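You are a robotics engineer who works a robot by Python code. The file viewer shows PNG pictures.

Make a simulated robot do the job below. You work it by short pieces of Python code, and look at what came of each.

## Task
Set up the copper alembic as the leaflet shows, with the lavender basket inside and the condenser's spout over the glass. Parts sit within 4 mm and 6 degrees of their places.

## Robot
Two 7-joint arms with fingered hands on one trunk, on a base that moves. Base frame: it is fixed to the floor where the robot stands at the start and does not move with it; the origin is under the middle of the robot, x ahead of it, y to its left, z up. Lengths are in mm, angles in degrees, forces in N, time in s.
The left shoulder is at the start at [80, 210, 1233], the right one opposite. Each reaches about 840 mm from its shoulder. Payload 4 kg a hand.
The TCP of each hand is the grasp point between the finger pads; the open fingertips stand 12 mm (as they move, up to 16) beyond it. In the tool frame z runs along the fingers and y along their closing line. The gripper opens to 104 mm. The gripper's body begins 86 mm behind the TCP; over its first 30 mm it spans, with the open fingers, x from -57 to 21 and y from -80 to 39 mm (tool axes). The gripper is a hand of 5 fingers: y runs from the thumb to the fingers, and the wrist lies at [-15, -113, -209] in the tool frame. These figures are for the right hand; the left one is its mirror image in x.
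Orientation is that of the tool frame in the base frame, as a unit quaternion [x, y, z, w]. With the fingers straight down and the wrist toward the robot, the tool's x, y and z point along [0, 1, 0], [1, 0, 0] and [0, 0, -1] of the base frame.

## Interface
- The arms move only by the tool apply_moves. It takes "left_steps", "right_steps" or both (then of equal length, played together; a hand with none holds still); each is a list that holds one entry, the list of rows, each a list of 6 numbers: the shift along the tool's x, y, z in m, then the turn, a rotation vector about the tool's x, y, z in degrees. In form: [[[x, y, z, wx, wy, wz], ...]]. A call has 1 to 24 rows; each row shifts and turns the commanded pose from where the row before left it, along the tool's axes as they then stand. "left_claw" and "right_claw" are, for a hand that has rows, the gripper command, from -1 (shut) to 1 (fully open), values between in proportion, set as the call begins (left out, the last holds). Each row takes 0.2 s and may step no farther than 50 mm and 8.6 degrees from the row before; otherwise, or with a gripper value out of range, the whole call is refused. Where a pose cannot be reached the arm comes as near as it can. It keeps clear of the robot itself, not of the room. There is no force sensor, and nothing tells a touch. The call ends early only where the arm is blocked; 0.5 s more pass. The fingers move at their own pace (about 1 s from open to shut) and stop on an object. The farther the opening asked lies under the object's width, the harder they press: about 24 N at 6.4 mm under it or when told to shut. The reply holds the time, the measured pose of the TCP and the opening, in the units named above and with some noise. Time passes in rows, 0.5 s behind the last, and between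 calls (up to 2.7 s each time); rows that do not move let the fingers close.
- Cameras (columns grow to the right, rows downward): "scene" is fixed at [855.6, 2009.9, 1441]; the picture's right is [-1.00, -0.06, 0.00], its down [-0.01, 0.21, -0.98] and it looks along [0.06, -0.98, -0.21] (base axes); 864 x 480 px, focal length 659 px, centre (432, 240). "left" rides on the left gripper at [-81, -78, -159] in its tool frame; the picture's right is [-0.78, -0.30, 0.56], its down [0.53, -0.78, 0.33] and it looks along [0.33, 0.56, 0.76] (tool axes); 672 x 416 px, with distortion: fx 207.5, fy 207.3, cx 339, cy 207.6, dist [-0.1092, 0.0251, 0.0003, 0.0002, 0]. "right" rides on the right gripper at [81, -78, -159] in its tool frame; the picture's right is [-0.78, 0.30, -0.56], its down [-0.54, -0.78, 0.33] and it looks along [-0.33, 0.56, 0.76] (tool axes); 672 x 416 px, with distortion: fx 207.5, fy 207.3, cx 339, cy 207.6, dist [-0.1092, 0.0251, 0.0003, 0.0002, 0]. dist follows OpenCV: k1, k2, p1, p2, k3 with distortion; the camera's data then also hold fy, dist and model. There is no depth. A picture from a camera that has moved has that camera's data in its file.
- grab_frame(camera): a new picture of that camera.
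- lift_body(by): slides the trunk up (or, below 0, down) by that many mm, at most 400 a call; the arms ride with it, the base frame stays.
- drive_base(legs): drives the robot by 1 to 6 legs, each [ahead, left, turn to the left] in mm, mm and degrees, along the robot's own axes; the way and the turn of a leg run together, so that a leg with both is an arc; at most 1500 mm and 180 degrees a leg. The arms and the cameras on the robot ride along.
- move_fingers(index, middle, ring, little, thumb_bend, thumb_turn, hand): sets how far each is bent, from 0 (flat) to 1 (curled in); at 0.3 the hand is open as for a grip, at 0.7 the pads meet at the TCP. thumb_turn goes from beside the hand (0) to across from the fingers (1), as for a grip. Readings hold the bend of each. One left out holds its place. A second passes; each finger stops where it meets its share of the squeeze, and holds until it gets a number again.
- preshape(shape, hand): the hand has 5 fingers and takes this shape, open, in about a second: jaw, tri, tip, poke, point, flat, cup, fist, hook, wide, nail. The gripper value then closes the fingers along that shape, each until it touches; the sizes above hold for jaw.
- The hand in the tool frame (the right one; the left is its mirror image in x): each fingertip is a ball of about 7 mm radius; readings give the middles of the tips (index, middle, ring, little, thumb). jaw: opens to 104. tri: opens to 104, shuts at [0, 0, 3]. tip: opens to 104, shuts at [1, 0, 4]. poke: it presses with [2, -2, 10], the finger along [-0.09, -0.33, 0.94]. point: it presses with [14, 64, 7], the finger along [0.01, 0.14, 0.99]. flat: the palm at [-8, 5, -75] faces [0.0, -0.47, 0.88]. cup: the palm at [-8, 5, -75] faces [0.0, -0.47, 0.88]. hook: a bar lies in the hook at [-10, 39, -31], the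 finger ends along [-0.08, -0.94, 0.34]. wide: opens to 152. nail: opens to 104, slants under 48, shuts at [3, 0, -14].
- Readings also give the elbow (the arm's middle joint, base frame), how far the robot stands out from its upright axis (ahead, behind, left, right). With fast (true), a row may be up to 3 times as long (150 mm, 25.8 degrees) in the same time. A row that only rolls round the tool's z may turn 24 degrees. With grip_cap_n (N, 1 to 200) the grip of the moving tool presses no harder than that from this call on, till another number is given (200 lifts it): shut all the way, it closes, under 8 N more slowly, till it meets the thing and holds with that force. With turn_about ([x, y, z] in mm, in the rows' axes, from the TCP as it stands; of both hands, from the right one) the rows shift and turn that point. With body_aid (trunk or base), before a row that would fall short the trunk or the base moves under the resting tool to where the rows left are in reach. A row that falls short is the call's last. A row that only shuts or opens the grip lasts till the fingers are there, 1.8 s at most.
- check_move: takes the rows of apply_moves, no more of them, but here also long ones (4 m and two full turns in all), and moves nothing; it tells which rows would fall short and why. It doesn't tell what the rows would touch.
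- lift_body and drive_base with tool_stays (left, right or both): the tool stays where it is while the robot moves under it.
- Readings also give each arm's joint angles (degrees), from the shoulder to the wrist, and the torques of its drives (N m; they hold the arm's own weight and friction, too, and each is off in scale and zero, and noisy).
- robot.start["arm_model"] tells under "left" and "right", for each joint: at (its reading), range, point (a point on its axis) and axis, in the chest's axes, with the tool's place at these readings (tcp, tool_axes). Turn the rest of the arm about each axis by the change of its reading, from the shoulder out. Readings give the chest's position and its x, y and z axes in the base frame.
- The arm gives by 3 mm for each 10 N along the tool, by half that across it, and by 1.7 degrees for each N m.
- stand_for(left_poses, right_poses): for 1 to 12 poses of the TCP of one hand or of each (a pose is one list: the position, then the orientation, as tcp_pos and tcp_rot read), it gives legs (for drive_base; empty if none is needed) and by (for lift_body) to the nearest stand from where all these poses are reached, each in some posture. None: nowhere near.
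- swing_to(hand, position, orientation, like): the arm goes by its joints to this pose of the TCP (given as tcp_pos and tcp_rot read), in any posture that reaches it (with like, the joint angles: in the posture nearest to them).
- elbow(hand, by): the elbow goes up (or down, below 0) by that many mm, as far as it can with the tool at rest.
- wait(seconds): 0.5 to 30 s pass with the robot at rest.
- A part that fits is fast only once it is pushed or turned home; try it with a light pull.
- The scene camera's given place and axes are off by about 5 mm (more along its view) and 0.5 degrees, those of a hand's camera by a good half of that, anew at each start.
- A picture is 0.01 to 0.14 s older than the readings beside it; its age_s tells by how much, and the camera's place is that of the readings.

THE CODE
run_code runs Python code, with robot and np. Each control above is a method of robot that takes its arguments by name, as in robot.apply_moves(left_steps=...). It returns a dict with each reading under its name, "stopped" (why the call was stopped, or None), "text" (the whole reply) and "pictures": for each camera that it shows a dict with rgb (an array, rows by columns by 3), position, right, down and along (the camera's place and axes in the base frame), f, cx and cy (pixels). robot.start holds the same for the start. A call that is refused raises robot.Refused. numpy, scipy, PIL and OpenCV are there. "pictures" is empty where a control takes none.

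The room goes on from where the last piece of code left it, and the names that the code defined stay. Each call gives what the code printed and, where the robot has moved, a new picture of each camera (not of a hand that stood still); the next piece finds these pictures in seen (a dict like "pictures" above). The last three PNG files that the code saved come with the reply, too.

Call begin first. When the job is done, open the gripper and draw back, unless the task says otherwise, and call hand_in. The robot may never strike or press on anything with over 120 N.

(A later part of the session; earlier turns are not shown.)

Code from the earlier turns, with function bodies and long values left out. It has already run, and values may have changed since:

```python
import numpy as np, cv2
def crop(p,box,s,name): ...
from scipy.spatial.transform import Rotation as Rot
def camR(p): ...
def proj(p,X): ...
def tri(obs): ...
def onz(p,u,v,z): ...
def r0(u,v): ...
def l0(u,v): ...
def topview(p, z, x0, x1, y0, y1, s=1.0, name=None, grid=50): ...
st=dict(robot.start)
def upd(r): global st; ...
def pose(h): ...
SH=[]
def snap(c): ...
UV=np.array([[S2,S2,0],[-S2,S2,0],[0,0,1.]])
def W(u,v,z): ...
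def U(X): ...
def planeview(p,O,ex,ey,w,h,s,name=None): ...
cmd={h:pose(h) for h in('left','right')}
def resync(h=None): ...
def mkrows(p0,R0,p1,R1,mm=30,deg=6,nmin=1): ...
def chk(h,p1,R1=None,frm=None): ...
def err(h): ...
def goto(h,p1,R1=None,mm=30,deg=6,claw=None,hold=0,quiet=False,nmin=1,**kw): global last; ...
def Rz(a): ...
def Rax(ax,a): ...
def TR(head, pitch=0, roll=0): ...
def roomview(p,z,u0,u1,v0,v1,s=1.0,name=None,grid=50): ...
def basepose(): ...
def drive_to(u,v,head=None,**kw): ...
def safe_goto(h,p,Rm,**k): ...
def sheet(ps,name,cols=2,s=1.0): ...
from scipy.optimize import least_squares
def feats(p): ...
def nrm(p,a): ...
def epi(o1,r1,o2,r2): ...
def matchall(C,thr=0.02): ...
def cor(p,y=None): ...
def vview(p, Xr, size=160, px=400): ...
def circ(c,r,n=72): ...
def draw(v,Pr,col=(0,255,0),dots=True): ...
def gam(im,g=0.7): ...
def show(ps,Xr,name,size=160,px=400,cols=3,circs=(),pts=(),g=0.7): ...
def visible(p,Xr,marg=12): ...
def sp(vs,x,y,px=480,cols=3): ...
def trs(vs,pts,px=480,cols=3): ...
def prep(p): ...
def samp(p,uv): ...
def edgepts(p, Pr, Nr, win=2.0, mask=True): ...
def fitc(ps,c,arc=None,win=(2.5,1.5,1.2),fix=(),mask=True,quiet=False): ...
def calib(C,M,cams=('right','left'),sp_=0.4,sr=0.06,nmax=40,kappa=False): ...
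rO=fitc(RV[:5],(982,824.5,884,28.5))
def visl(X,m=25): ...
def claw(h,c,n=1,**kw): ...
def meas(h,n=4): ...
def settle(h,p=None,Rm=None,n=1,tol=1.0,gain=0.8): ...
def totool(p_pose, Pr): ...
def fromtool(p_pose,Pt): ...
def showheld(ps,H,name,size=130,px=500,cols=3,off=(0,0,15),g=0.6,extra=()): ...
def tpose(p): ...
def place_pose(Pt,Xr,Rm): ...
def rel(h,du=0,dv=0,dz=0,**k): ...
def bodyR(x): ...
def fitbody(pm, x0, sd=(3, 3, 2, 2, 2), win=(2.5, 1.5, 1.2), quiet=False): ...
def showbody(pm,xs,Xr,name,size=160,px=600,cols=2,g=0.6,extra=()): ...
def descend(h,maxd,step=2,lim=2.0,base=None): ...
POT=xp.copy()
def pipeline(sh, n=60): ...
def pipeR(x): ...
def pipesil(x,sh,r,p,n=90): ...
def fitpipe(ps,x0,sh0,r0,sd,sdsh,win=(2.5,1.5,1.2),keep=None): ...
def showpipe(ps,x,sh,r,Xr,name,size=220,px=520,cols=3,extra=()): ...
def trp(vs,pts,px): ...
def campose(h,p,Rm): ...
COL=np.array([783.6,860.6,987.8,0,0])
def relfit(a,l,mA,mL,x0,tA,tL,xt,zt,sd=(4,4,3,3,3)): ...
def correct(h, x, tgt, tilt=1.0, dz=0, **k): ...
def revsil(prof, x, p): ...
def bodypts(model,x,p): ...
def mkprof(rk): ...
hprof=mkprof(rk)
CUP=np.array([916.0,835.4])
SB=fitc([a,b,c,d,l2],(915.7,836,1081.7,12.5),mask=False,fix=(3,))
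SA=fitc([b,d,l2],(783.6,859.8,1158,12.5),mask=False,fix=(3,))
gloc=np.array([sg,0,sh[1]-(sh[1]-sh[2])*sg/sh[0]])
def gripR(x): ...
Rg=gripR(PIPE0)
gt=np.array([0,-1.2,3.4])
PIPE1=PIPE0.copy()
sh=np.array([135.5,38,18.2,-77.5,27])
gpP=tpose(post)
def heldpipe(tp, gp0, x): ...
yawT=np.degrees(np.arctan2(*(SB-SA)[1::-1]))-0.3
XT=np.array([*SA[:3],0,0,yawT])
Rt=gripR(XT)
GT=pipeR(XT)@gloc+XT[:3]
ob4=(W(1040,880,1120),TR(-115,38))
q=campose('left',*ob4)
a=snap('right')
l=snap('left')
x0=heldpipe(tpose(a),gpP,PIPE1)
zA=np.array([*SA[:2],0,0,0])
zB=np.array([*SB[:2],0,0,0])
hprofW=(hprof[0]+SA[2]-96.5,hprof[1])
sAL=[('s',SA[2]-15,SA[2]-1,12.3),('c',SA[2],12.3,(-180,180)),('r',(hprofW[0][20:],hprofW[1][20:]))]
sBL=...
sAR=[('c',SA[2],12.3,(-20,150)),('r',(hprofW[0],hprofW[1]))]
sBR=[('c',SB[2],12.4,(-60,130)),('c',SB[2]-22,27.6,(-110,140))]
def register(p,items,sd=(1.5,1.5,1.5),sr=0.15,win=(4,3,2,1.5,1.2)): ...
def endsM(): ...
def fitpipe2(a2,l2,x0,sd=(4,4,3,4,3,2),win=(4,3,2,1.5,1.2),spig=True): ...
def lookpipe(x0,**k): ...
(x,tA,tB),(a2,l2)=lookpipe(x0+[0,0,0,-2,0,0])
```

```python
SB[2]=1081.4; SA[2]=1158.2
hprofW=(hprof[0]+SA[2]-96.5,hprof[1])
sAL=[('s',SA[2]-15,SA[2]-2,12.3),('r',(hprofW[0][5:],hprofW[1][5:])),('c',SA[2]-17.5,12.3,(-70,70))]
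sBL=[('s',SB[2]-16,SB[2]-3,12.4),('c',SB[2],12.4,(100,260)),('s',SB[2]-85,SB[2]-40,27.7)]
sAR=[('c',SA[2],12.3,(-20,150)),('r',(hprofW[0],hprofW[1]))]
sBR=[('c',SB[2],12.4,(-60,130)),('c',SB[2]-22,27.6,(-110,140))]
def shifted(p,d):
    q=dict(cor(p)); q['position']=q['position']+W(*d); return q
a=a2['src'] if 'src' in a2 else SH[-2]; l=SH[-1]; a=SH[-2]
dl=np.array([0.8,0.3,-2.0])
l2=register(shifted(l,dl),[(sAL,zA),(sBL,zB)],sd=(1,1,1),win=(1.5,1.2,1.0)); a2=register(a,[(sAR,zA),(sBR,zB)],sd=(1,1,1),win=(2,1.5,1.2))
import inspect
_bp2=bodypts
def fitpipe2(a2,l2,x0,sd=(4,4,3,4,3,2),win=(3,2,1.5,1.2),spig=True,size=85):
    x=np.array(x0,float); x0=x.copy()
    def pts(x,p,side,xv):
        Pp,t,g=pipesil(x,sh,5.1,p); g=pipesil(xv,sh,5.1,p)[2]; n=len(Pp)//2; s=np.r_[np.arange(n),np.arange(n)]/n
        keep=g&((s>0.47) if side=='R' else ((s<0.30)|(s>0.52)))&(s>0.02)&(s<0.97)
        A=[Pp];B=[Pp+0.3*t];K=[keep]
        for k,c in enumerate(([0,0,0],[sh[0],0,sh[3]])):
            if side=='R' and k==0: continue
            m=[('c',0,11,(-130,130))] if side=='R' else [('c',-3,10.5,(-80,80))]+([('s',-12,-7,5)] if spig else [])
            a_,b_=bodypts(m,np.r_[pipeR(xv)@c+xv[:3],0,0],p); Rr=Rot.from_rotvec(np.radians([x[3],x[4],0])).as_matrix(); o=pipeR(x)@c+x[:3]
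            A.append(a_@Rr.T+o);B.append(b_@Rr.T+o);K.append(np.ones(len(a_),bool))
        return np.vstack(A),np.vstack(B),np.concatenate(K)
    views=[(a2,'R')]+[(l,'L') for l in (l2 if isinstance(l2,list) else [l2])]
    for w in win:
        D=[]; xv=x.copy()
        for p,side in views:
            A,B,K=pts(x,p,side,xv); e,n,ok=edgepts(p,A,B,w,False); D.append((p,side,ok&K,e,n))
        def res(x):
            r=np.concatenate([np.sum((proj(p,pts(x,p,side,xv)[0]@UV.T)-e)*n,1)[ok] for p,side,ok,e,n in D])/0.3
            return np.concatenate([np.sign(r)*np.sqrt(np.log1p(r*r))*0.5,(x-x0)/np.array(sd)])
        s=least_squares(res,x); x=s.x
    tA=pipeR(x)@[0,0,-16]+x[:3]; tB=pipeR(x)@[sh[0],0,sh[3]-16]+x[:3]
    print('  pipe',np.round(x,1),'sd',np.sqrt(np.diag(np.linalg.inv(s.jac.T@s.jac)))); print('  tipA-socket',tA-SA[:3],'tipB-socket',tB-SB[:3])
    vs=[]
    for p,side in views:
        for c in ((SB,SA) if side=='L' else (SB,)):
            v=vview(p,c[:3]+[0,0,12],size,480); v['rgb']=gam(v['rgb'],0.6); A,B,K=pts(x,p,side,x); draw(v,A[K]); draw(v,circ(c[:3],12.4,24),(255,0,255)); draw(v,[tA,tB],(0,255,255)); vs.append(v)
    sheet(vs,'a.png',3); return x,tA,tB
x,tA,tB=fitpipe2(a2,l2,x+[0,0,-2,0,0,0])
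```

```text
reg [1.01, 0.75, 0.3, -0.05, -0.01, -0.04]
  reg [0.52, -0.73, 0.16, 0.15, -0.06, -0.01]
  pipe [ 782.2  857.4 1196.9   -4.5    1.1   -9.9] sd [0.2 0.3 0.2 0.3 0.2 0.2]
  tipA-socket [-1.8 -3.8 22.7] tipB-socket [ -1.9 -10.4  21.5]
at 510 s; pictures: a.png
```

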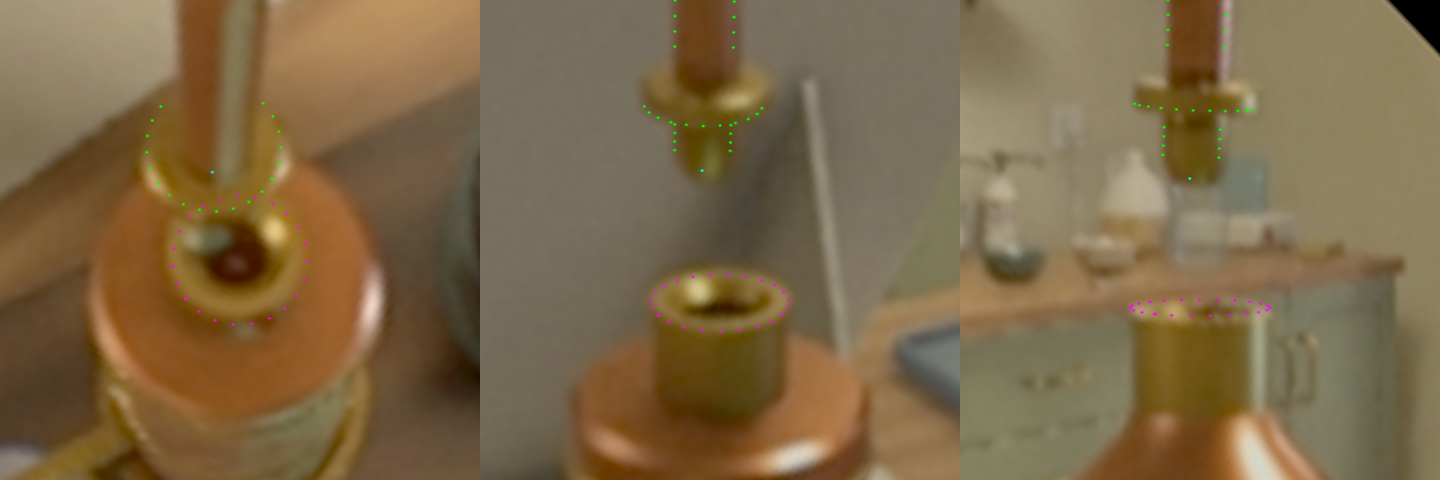

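```python
def pipecorrect(x,dz_above,gain=1.0):
    # bring the pipe to the seated pose raised by dz_above
    Rn=pipeR(XT); mid=np.array([sh[0]/2,0,sh[3]/2]); on=(SA[:3]+SB[:3])/2+[0,0,3+dz_above]; oc=pipeR(x)@mid+x[:3]
    dR=Rot.from_rotvec(gain*Rot.from_matrix(Rn@pipeR(x).T).as_rotvec()).as_matrix(); d=(on-oc)*[gain,gain,1]
    p,Rm=cmd['right']; pn=UV@(oc+d+dR@(U(p)-oc)); print('  move',d,'turn',np.degrees(Rot.from_matrix(dR).as_rotvec()))
    goto('right',pn,UV@dR@UV.T@Rm,mm=4,deg=1.5,hold=3)
    Rr=dR@pipeR(x); o=oc+d+dR@(x[:3]-oc); yaw=np.degrees(np.arctan2(Rr[1,0],Rr[0,0])); rv=np.degrees(Rot.from_matrix(Rr@Rz(yaw).T).as_rotvec())
    return np.r_[o,rv[:2],yaw+rv[2]]
XT=np.array([*SA[:3],0,0,np.degrees(np.arctan2(*(SB-SA)[1::-1]))])
xm=np.array([782.8,858.7,1197.3,-3.7,0.8,-10.1])
xe=pipecorrect(xm,26)
a=snap('right'); l=snap('left')
ob5=(W(965,945,1085),TR(-85,38)); q=campose('left',*ob5); print(U(q['position']),proj(q,W(*SA[:3])),proj(q,W(*SB[:3])),proj(q,W(783,860,1230)),chk('left',*ob5)[:200])
a2=register(a,[(sAR,zA),(sBR,zB)],sd=(1,1,1),win=(2,1.5,1.2)); l2=register(shifted(l,dl),[(sAL,zA),(sBL,zB)],sd=(1,1,1),win=(1.5,1.2,1.0))
x,tA,tB=fitpipe2(a2,l2,xe,win=(2,1.5,1.2))
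```

```text
move [ 0.7  4.3 -9.7] turn [ 3.7 -0.8  0.3]
right at [ 858.1  846.1 1218.4] err [-0.5  0.7  0.2] [-0.3 -0.2  0.2] gap 7.6
[ 870.7 1097.  1162.2] [[460.   46.4]] [[386.6 180.2]] [[418.5 -32. ]] left hand would fall short: row 3 (row 3: the arm would meet the other arm; short by 6.0 mm and 2.0 degrees; another posture of the arm reaches the last pose; with body_aid the robot looks for a place
  reg [-0.49, -0.15, 0.07, -0.0, 0.06, 0.01]
  reg [1.07, 0.86, 0.54, -0.0, -0.03, 0.0]
  pipe [ 782.7  859.  1187.1   -0.6    0.3   -9.8] sd [0.2 0.3 0.2 0.2 0.2 0.2]
  tipA-socket [-1.1 -1.2 12.9] tipB-socket [-0.  -2.2 11.7]
at 511 s; pictures: scene, right, a.png
```

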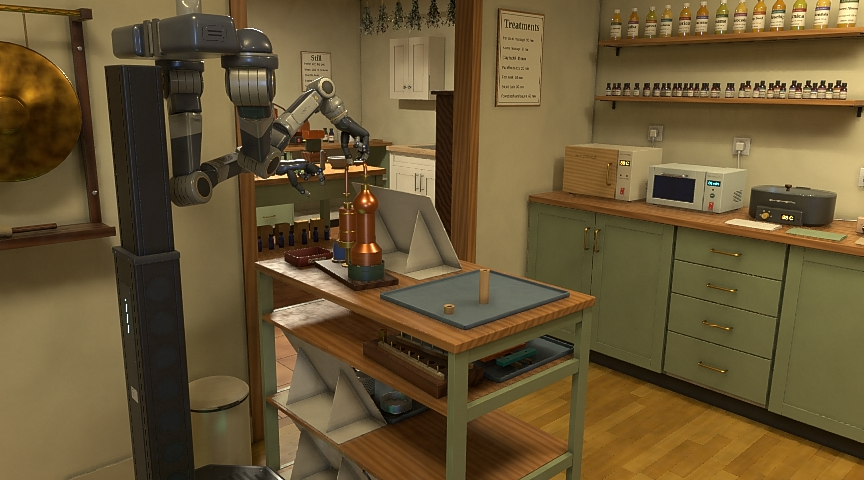

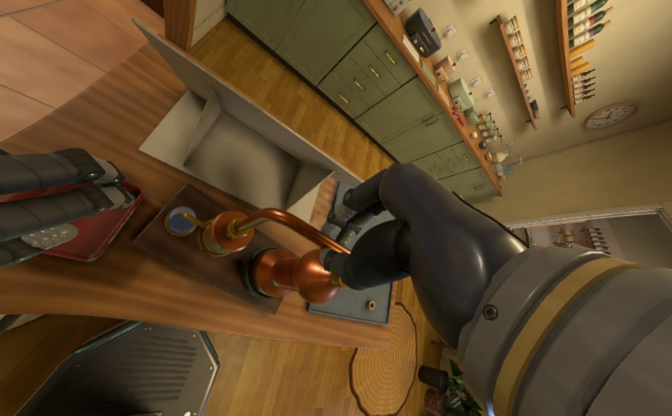

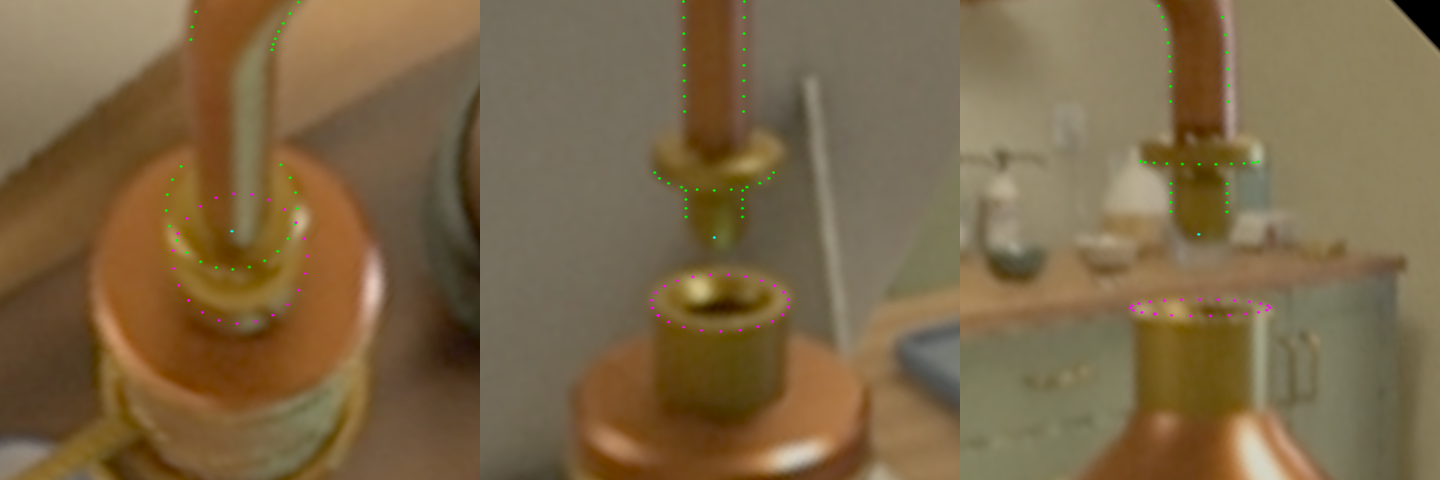

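```python
ob6=(W(1110,765,1155),TR(-135,35)); q=campose('left',*ob6); print(U(q['position']),proj(q,W(*SA[:3])),proj(q,W(*SB[:3])),proj(q,W(783,860,1230)),chk('left',*ob6)[:200])
goto('left',W(1100,850,1160),TR(-125,36),quiet=True); goto('left',*ob6,hold=2); print(U(st['left_elbow']))
a=snap('right'); l3=snap('left')
l4=register(shifted(l3,[0,0,-1]),[(sAL,zA),(sBL,zB)],sd=(1.2,1.2,1.2),win=(2,1.5,1.2,1.0)); a2=register(a,[(sAR,zA),(sBR,zB)],sd=(1,1,1),win=(2,1.5,1.2))
x,tA,tB=fitpipe2(a2,[l2,l4],x,win=(2,1.5,1.2))
```

```text
[1162.8  932.  1240.4] [[528.6  53.1]] [[509.1 164.3]] [[508.8  -5.6]] every row is in reach
left fingertips at the last pose, as now bent (base frame): [[1300.0, -236.0, 1167.0], [1300.0, -252.0, 1168.0], [1363.0, -269.0, 1197.0], [1367.0, -280.0, 1201.0], [1347.0, -244
left at [1108.6  763.1 1153.8] err [-1.4 -1.9 -1.2] [-0.1 -0.   0.3] gap 41.7
[1222.8 1201.2 1213.7]
  reg [-2.39, 0.19, 0.07, -0.05, 0.02, -0.16]
  reg [-0.62, -0.17, -0.25, -0.03, 0.09, 0.05]
  pipe [ 782.9  859.1 1187.2    1.    -0.2   -9.4] sd [0.2 0.1 0.2 0.1 0.1 0.1]
  tipA-socket [-0.7 -0.6 13. ] tipB-socket [ 1.2  1.4 12.3]
at 513 s; pictures: scene, left, a.png
```

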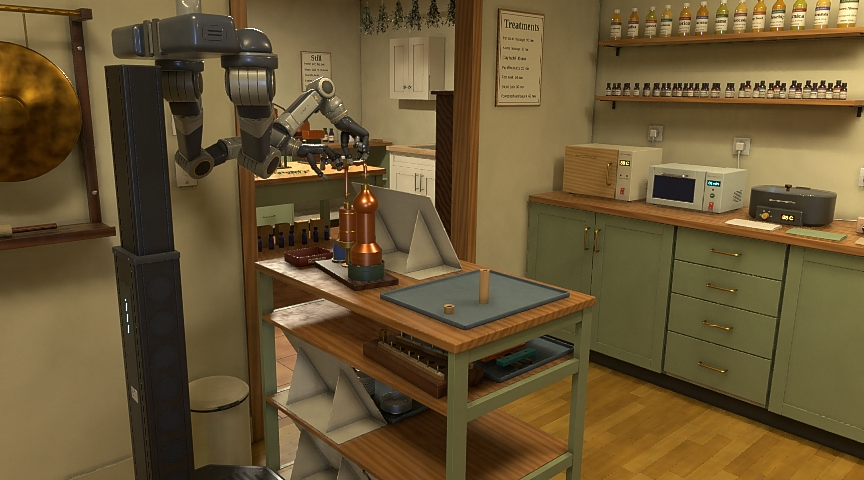

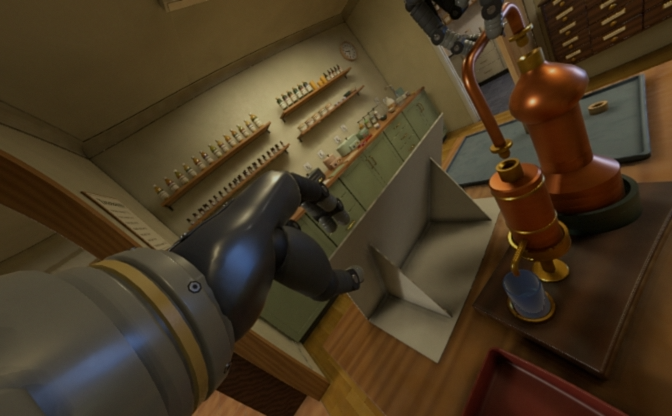

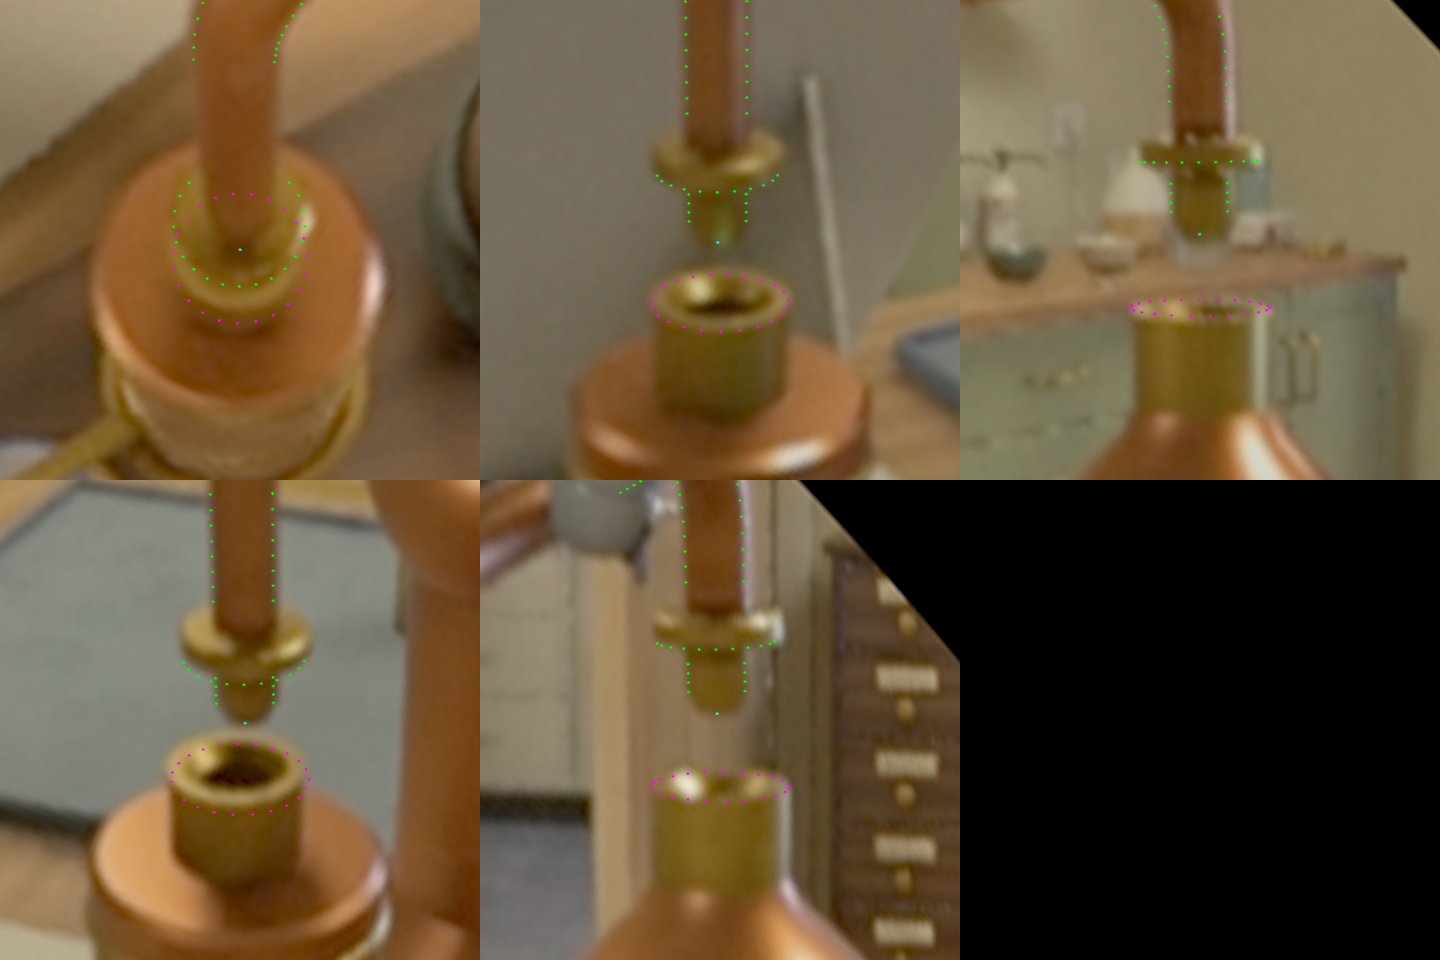

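```python
xm=x.copy(); xm[5]=-9.0; xm[1]-=0.3
xe=pipecorrect(xm,17)
a=snap('right'); l3=snap('left')
l4=register(shifted(l3,[-1,0,-1.5]),[(sAL,zA),(sBL,zB)],sd=(1.2,1.2,1.2),win=(1.5,1.2,1.0)); a2=register(a,[(sAR,zA),(sBR[1:],zB)],sd=(1,1,1),win=(2,1.5,1.2))
x,tA,tB=fitpipe2(a2,[l4],xe,win=(2,1.5,1.2),size=70)
```

```text
move [-0.3 -0.2 -8.6] turn [-1.   0.2 -0.8]
right at [ 858.   845.3 1208.9] err [-0.5 -0.9 -0.6] [ 0.2 -0.3  0.4] gap 7.2
  reg [-2.19, -0.07, 0.51, -0.04, 0.0, -0.13]
  reg [-1.06, -0.44, 0.16, 0.05, 0.12, -0.06]
  pipe [ 783.3  860.4 1178.9    0.6    0.5   -9.8] sd [0.3 0.1 0.3 0.1 0.2 0.1]
  tipA-socket [-0.5  0.5  4.7] tipB-socket [0.3 1.  2.7]
at 515 s; pictures: scene, right, a.png
```

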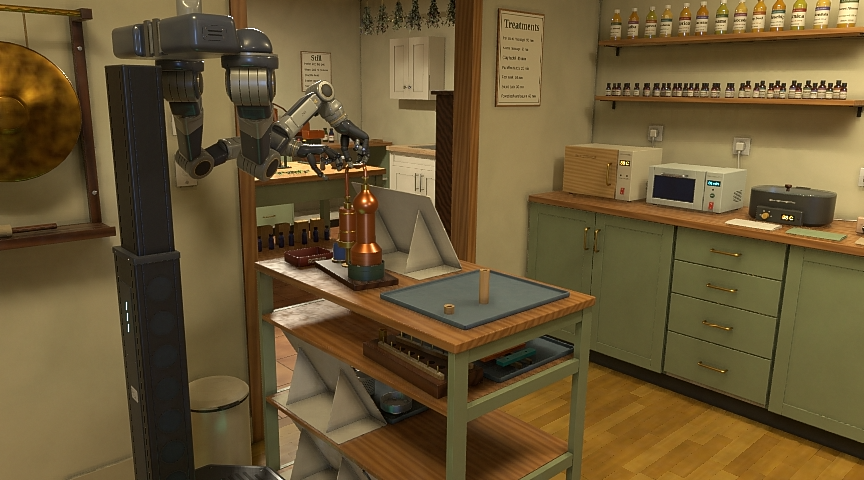

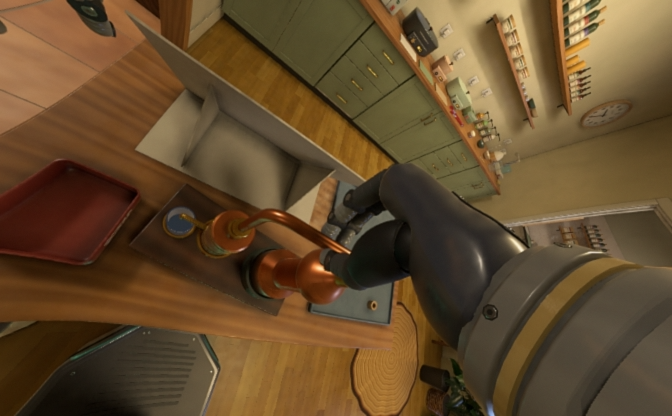

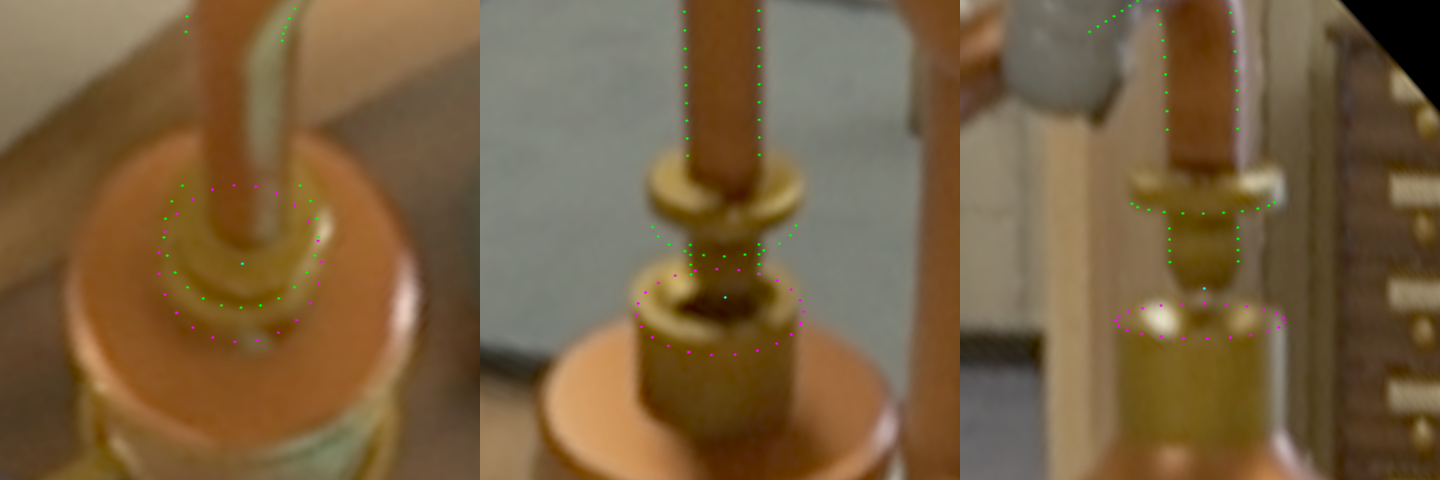

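```python
rel('right',0,-0.8,0,hold=1)
hit=descend('right',10.5,1.5,lim=2.6,base=-0.3); a1=snap('right'); l1=snap('left')
if not hit: descend('right',10.5,1.5,lim=2.6,base=-0.3)
a=snap('right'); l=snap('left')
def showends(ps,name='a.png',size=70):
    vs=[]
    for c in (SB,SA):
        for p in ps:
            v=vview(cor(p),c[:3]+[0,0,5],size,400); v['rgb']=gam(v['rgb'],0.6); vs.append(v)
    sheet(vs,name,len(ps))
showends([l1,l,a])
```

```text
right at [ 857.6  845.4 1208.1] err [-0.9  0.  -1.4] [ 0.2 -0.3  0.4] gap 7.2
  d=1.5 z=1207.6 err [ 0.6 -0.2 -0.4] [ 0.2 -0.3  0.4] tq 12.63 4.59 0.9 gap 7.2
  d=3.0 z=1206.5 err [-0.4 -0.3 -0. ] [ 0.2 -0.3  0.5] tq 12.67 4.88 0.96 gap 7.2
  d=4.5 z=1205.1 err [-1.  -1.3  0.1] [ 0.1 -0.2  0.5] tq 13.21 4.68 0.93 gap 7.1
  d=6.0 z=1203.6 err [-1.4 -0.2  0.1] [ 0.2 -0.2  0.5] tq 13.55 4.62 0.93 gap 7.1
  d=7.5 z=1200.7 err [-1.2 -1.3 -1.3] [ 0.1 -0.2  0.5] tq 12.44 4.38 1.01 gap 7.2
  d=9.0 z=1200.7 err [-1.   0.2  0.2] [ 0.1 -0.2  0.5] tq 12.65 4.81 0.91 gap 7.2
  d=10.5 z=1199.1 err [-1.1 -0.8  0.1] [ 0.1 -0.2  0.5] tq 12.04 4.4 0.88 gap 7.2
  d=1.5 z=1196.6 err [-1.3 -0.3 -0.9] [ 0.2 -0.3  0.4] tq 12.35 5.03 0.9 gap 7.1
  d=3.0 z=1195.5 err [-1.5 -1.3 -0.5] [ 0.2 -0.3  0.4] tq 12.57 4.76 0.86 gap 7.1
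  d=4.5 z=1194.1 err [-1.1  0.4 -0.4] [ 0.2 -0.3  0.4] tq 12.76 4.92 0.95 gap 7.2
  d=6.0 z=1191.5 err [-0.8 -0.4 -1.5] [ 0.1 -0.4  0.5] tq 11.97 4.85 0.89 gap 7.2
  d=7.5 z=1191.2 err [-0.8 -0.2 -0.3] [ 0.  -0.5  0.4] tq 11.52 3.4 0.55 gap 7.2
  d=9.0 z=1191.3 err [-1.1 -0.5  1.3] [ 0.  -0.5  0.4] tq 10.2 2.87 0.39 gap 7.1
  d=10.5 z=1191.0 err [-1.1 -0.6  2.5] [-0.1 -0.5  0.4] tq 9.57 2.47 0.26 gap 7.3
at 523 s; pictures: scene, right, a.png
```

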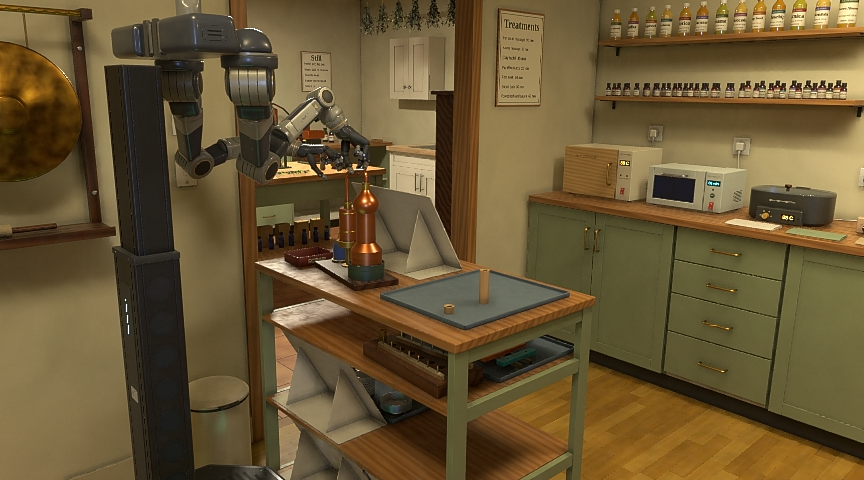

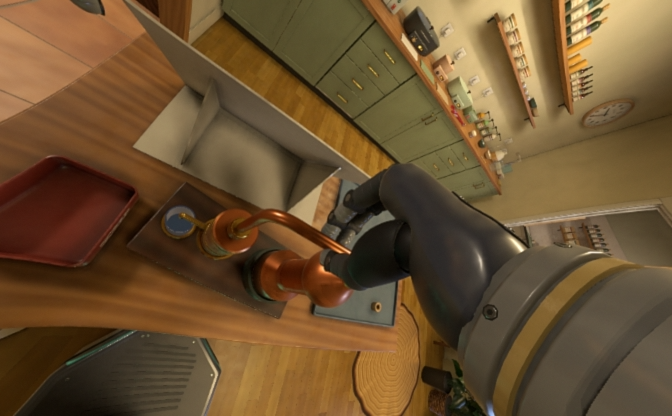

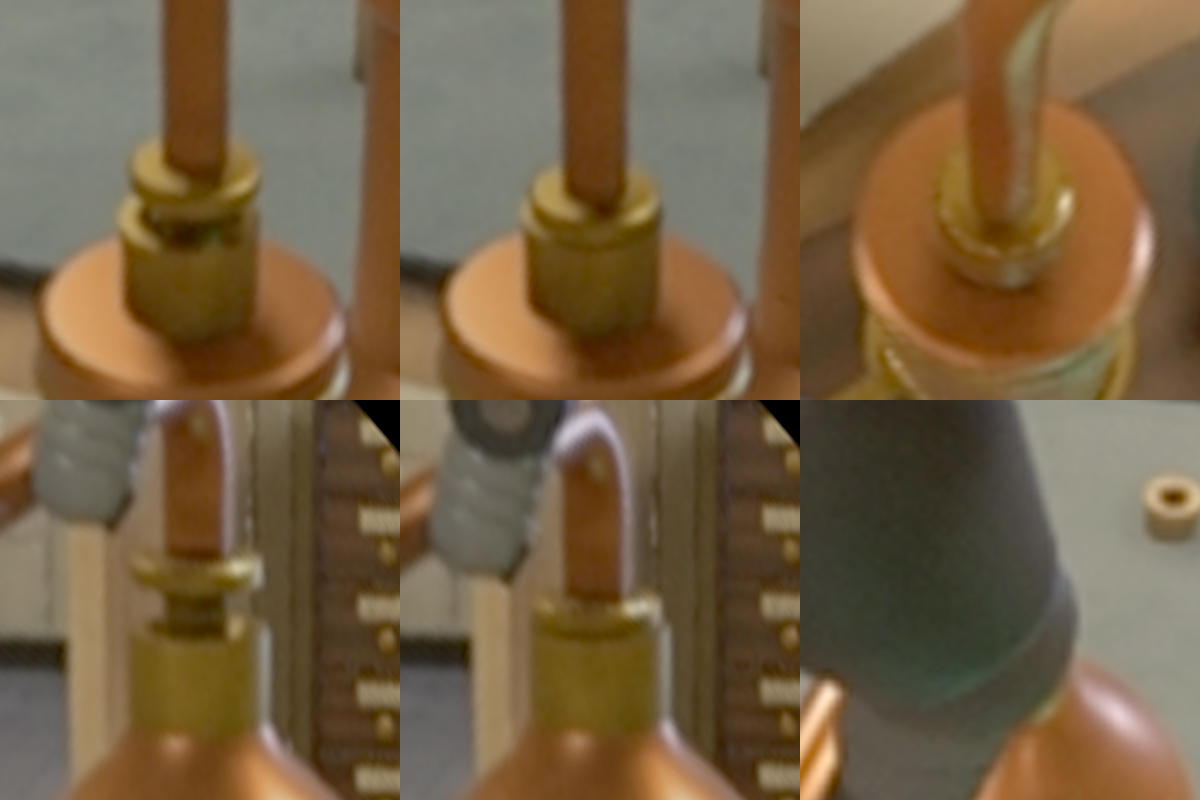

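```python
rel('right',0,0,2.5,hold=1); claw('right',-0.3,n=2)
rel('right',0,0,50,mm=8,quiet=True); l1=snap('left')
goto('right',W(860,850,1290),TR(-90),mm=20,hold=2); r1=snap('right')
goto('right',W(700,860,1290),TR(-70,5),mm=25,hold=2); r2=snap('right')
goto('right',W(600,850,1170),TR(-50,30),mm=25,hold=2); r3=snap('right'); print(U(st['right_elbow']))
goto('left',W(1100,850,1160),TR(-125,36),quiet=True); goto('left',W(1010,930,1100),TR(-100,35),hold=2); l2=snap('left')
goto('left',W(1080,920,1020),TR(-115,35),hold=2); l3=snap('left'); print(U(st['left_elbow']))
FV=[l1,r1,r2,r3,l2,l3]
vs=show(FV,(865,845,1040),'b.png',400,520,g=0.6)
showends([l1,r3,l2,r2])
```

```text
right at [ 857.3  844.7 1191.3] err [-1.2 -0.7  0.3] [ 0.1 -0.4  0.4] gap 7.3
claw -0.3 gap 35.0 [[9.2, 26.7, 4.0], [-8.1, 25.7, 4.0], [-24.6, -7.2, -55.9], [-36.8, -8.5, -63.8], [-0.5, -26.3, 3.3]]
right at [ 859.1  849.  1291. ] err [-0.9 -1.   1. ] [-0.  -0.3  0.1] gap 35.0
right at [ 699.9  859.3 1288.7] err [-0.1 -0.7 -1.3] [-0.1  0.   0.2] gap 35.0
right at [ 597.9  847.  1166.9] err [-2.1 -3.  -3.1] [-0.2  0.1 -0. ] gap 35.0
[ 712.8 1128.  1206.9]
left at [1009.2  927.9 1100.5] err [-0.8 -2.1  0.5] [-0.  -0.2 -0.2] gap 41.7
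left at [1079.3  918.6 1017.8] err [-0.7 -1.4 -2.2] [ 0.1 -0.2  0.3] gap 41.7
[ 972.6 1318.9 1163.9]
at 539 s; pictures: scene, right, left, b.png, a.png
```

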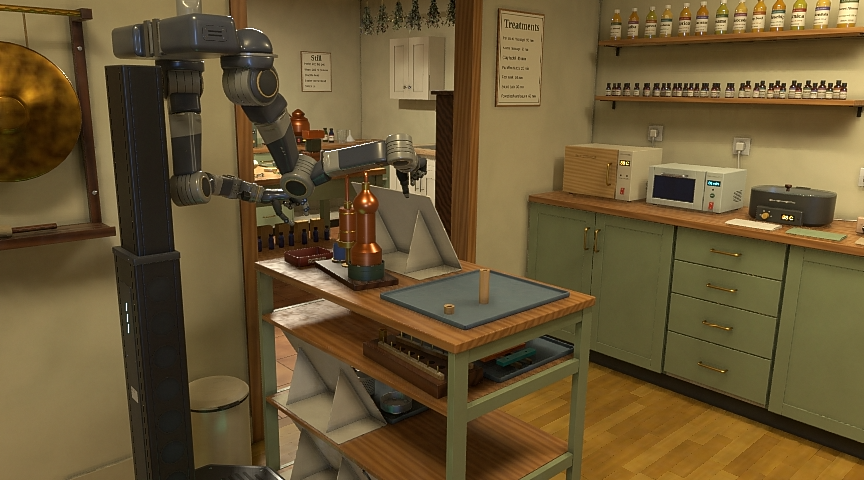

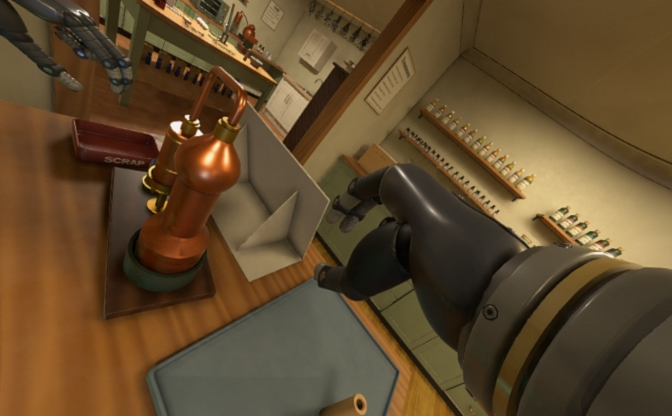

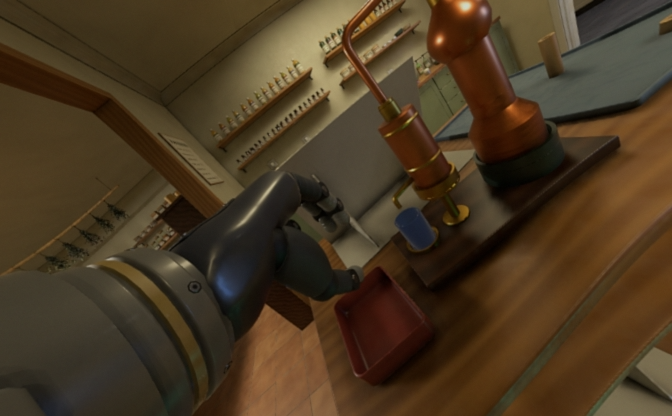

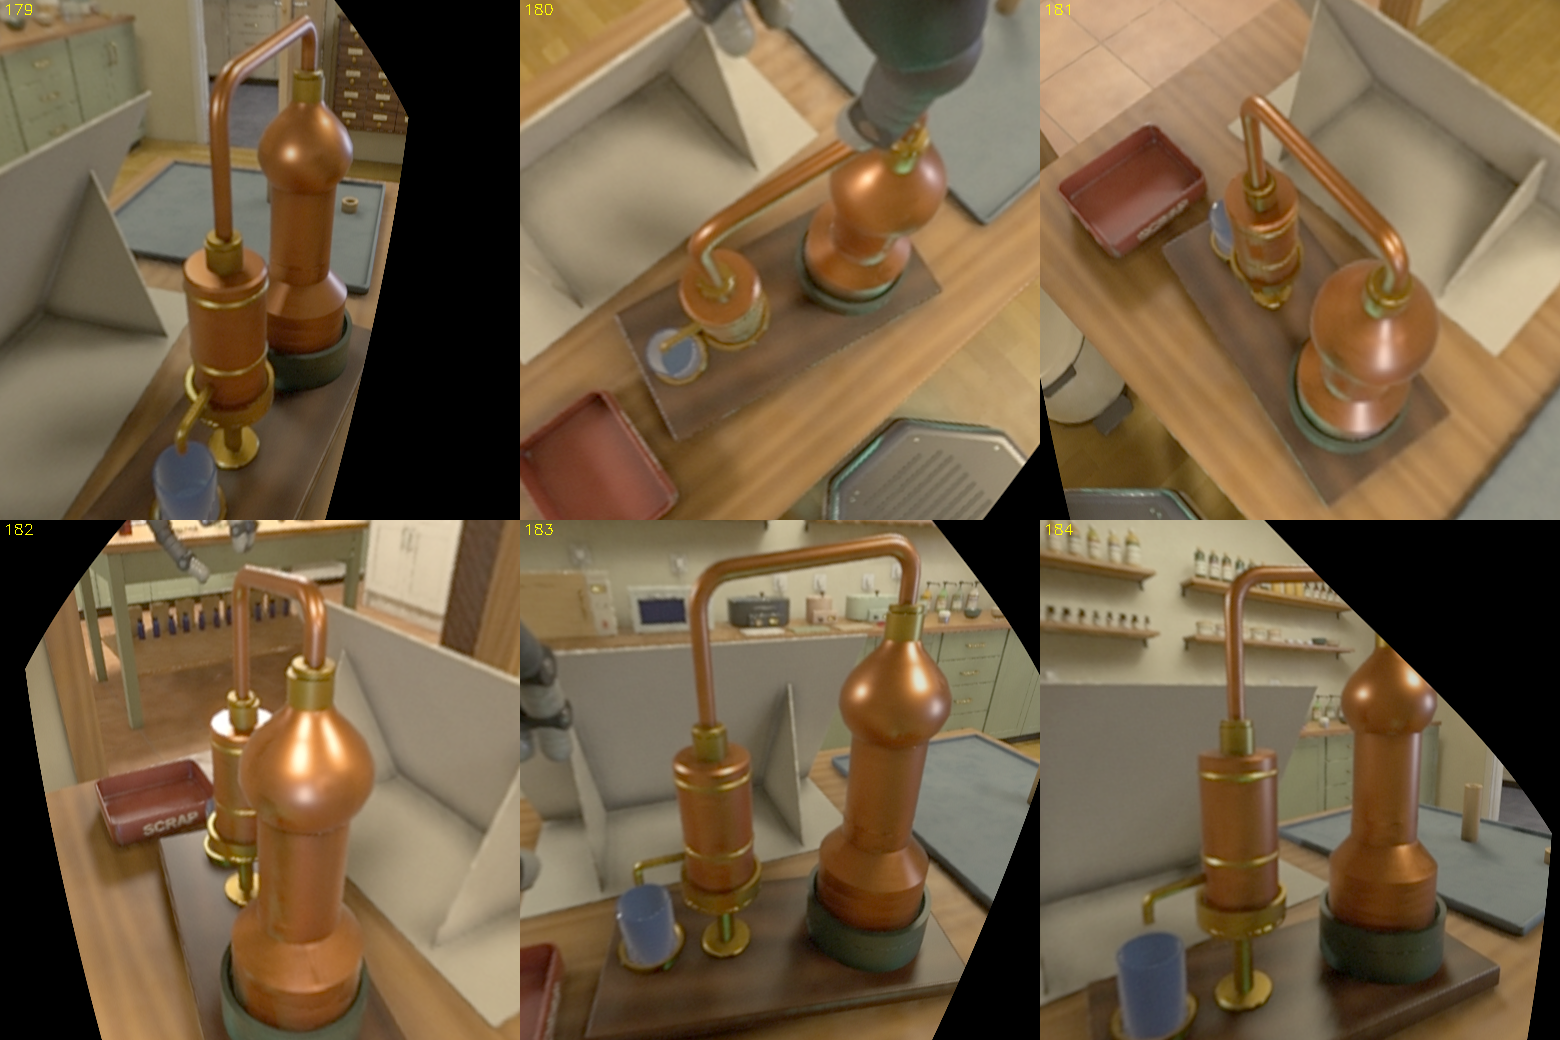

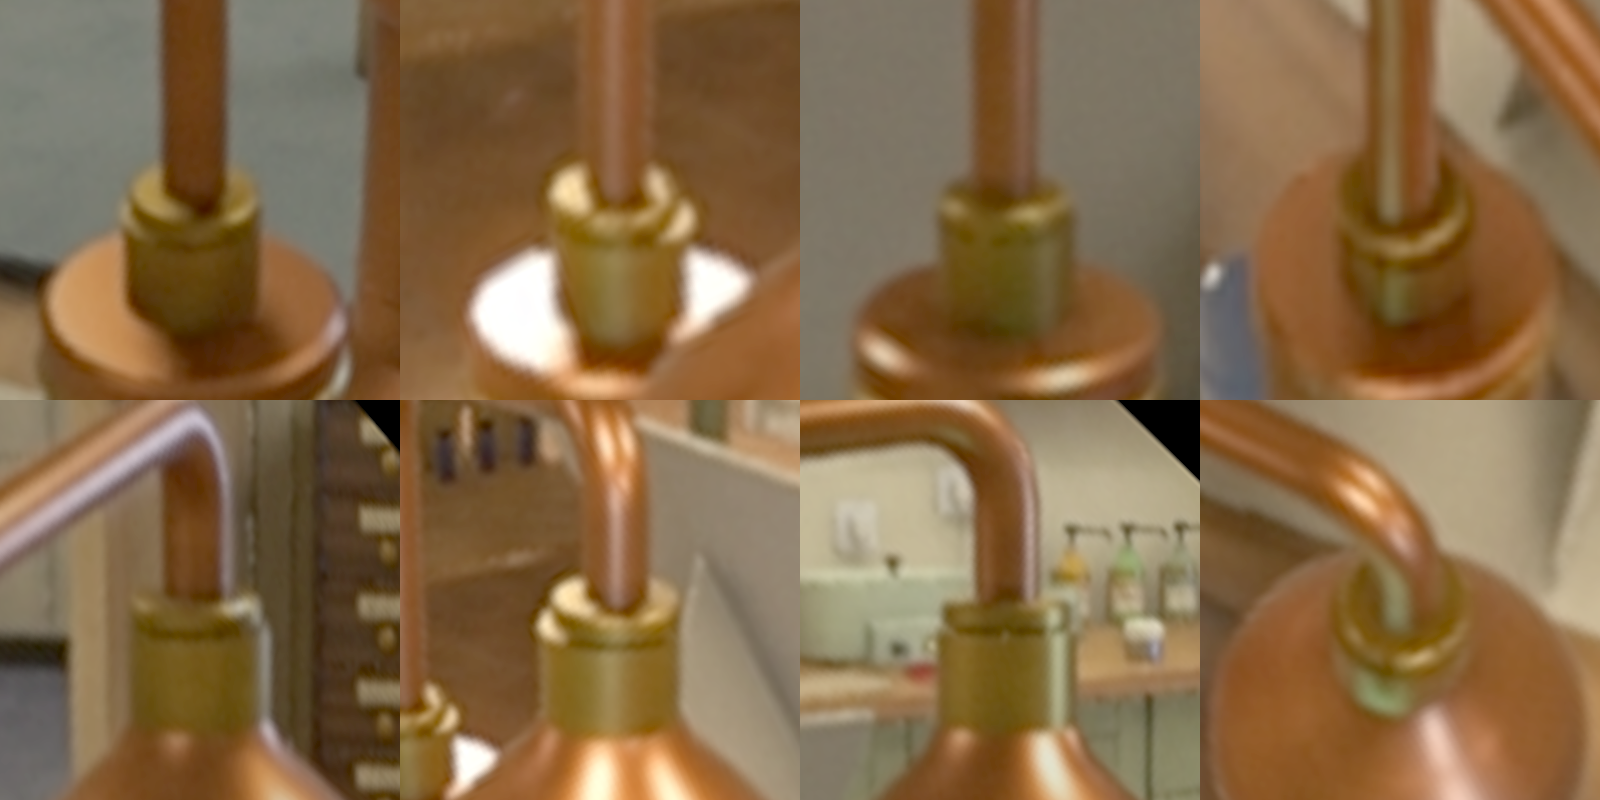

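```python
GV=[l1,r1,l2,l3,SH[151],SH[150]]
g3=fitc([l1,r1,l2,l3],(982.6,822.6,931,22),arc=(80,280),mask=False); print('ring',rO)
vs=show(GV,(982.6,822.6,925),'a.png',120,480,circs=[g3,rO],pts=[[[982.6,822.6,z] for z in (931,940,950)]],g=0.6)
print('pot',fitbody([(p,[('c',52.3,47.7,(-90,90)),('s',20,50,47.7)]) for p in (r3,l2,l3,r2)],POT,quiet=True))
print('col',fitbody([(p,[('s',15,75,28.8)]) for p in (r3,l2,l3,l1)],COL,sd=(2,2,.01,2,2),quiet=True))
print('head',fitbody([(p,[('r',hprof),('s',81,94,12.3)]) for p in (r3,l2,l1,r2)],[*SA[:2],1062,0,0],quiet=True))
print('cond',fitbody([(p,[('s',45,100,27.7),('s',120,132,12.4),('c',116,27.2,(-80,80))]) for p in (l2,l3,l1,r2)],[*CUP,945.5,0,0],quiet=True))
```

```text
fit [981.2 824.6 932.6  21.9] n 190 med 0.22
ring [982.5 822.5 881.2  28.2]
pot [783.5 861.7 904.8   0.8  -0.9]
col [779.9 859.2 987.8  -0.1   0.4]
head [ 782.9  861.1 1060.     1.    -0.8]
cond [914.  836.  946.    0.1   0.1]
at 539 s; pictures: a.png
```

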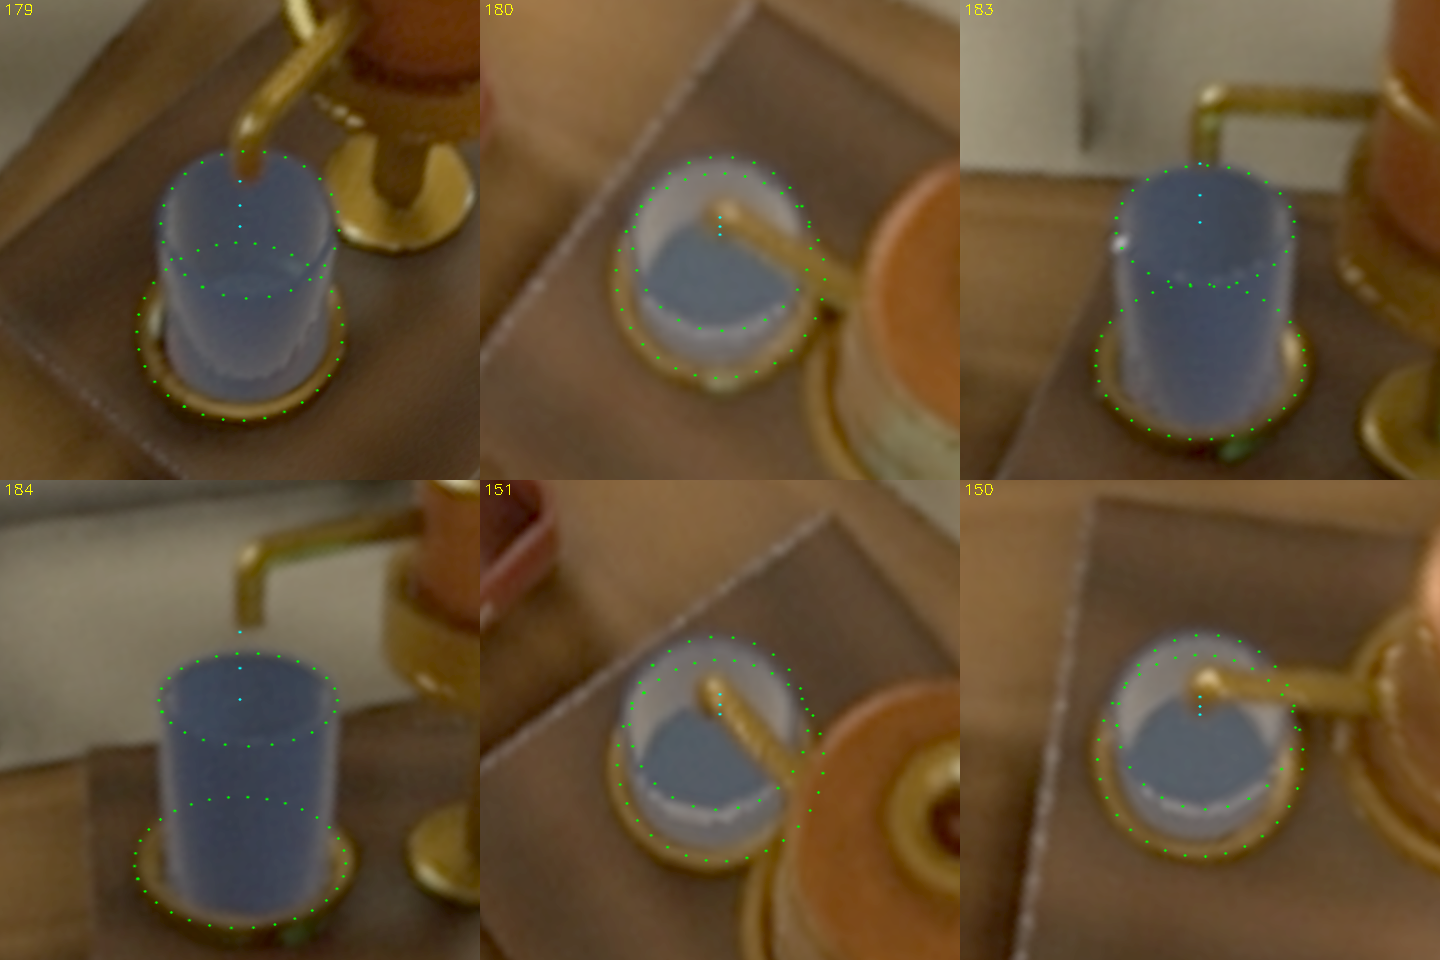

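```python
goto('left',W(1130,950,1200),TR(-95,20),quiet=True)
goto('right',W(560,900,1250),TR(-80,15),quiet=True)
drive_to(800,1520,-90)
for h in ('left','right'): claw(h,1,n=2,grip_cap_n=200)
upd(robot.wait(seconds=3))
print(U(st['left_tcp_pos']),U(st['right_tcp_pos']))
sc=snap('scene'); crop(sc,(250,150,610,350),4,'a.png')
lf=snap('left'); rf=snap('right'); show([lf,rf],(865,845,1030),'b.png',450,650,cols=2,g=0.6);
```

```text
base [ 796.3 1521.   -90. ]
claw 1 gap 97.3 [[-9.2, 58.4, 2.9], [7.7, 59.2, 3.9], [25.2, -7.0, -55.5], [35.4, -7.7, -62.1], [0.6, -58.8, 1.1]]
claw 1 gap 101.6 [[8.9, 58.9, 2.6], [-9.1, 58.7, 3.6], [-24.6, -7.2, -55.9], [-37.5, -8.9, -62.0], [-0.3, -58.5, 2.4]]
[1077.2 1097.9 1200.2] [ 504.5 1043.8 1248.7]
at 556 s; pictures: scene, right, left, a.png, b.png
```

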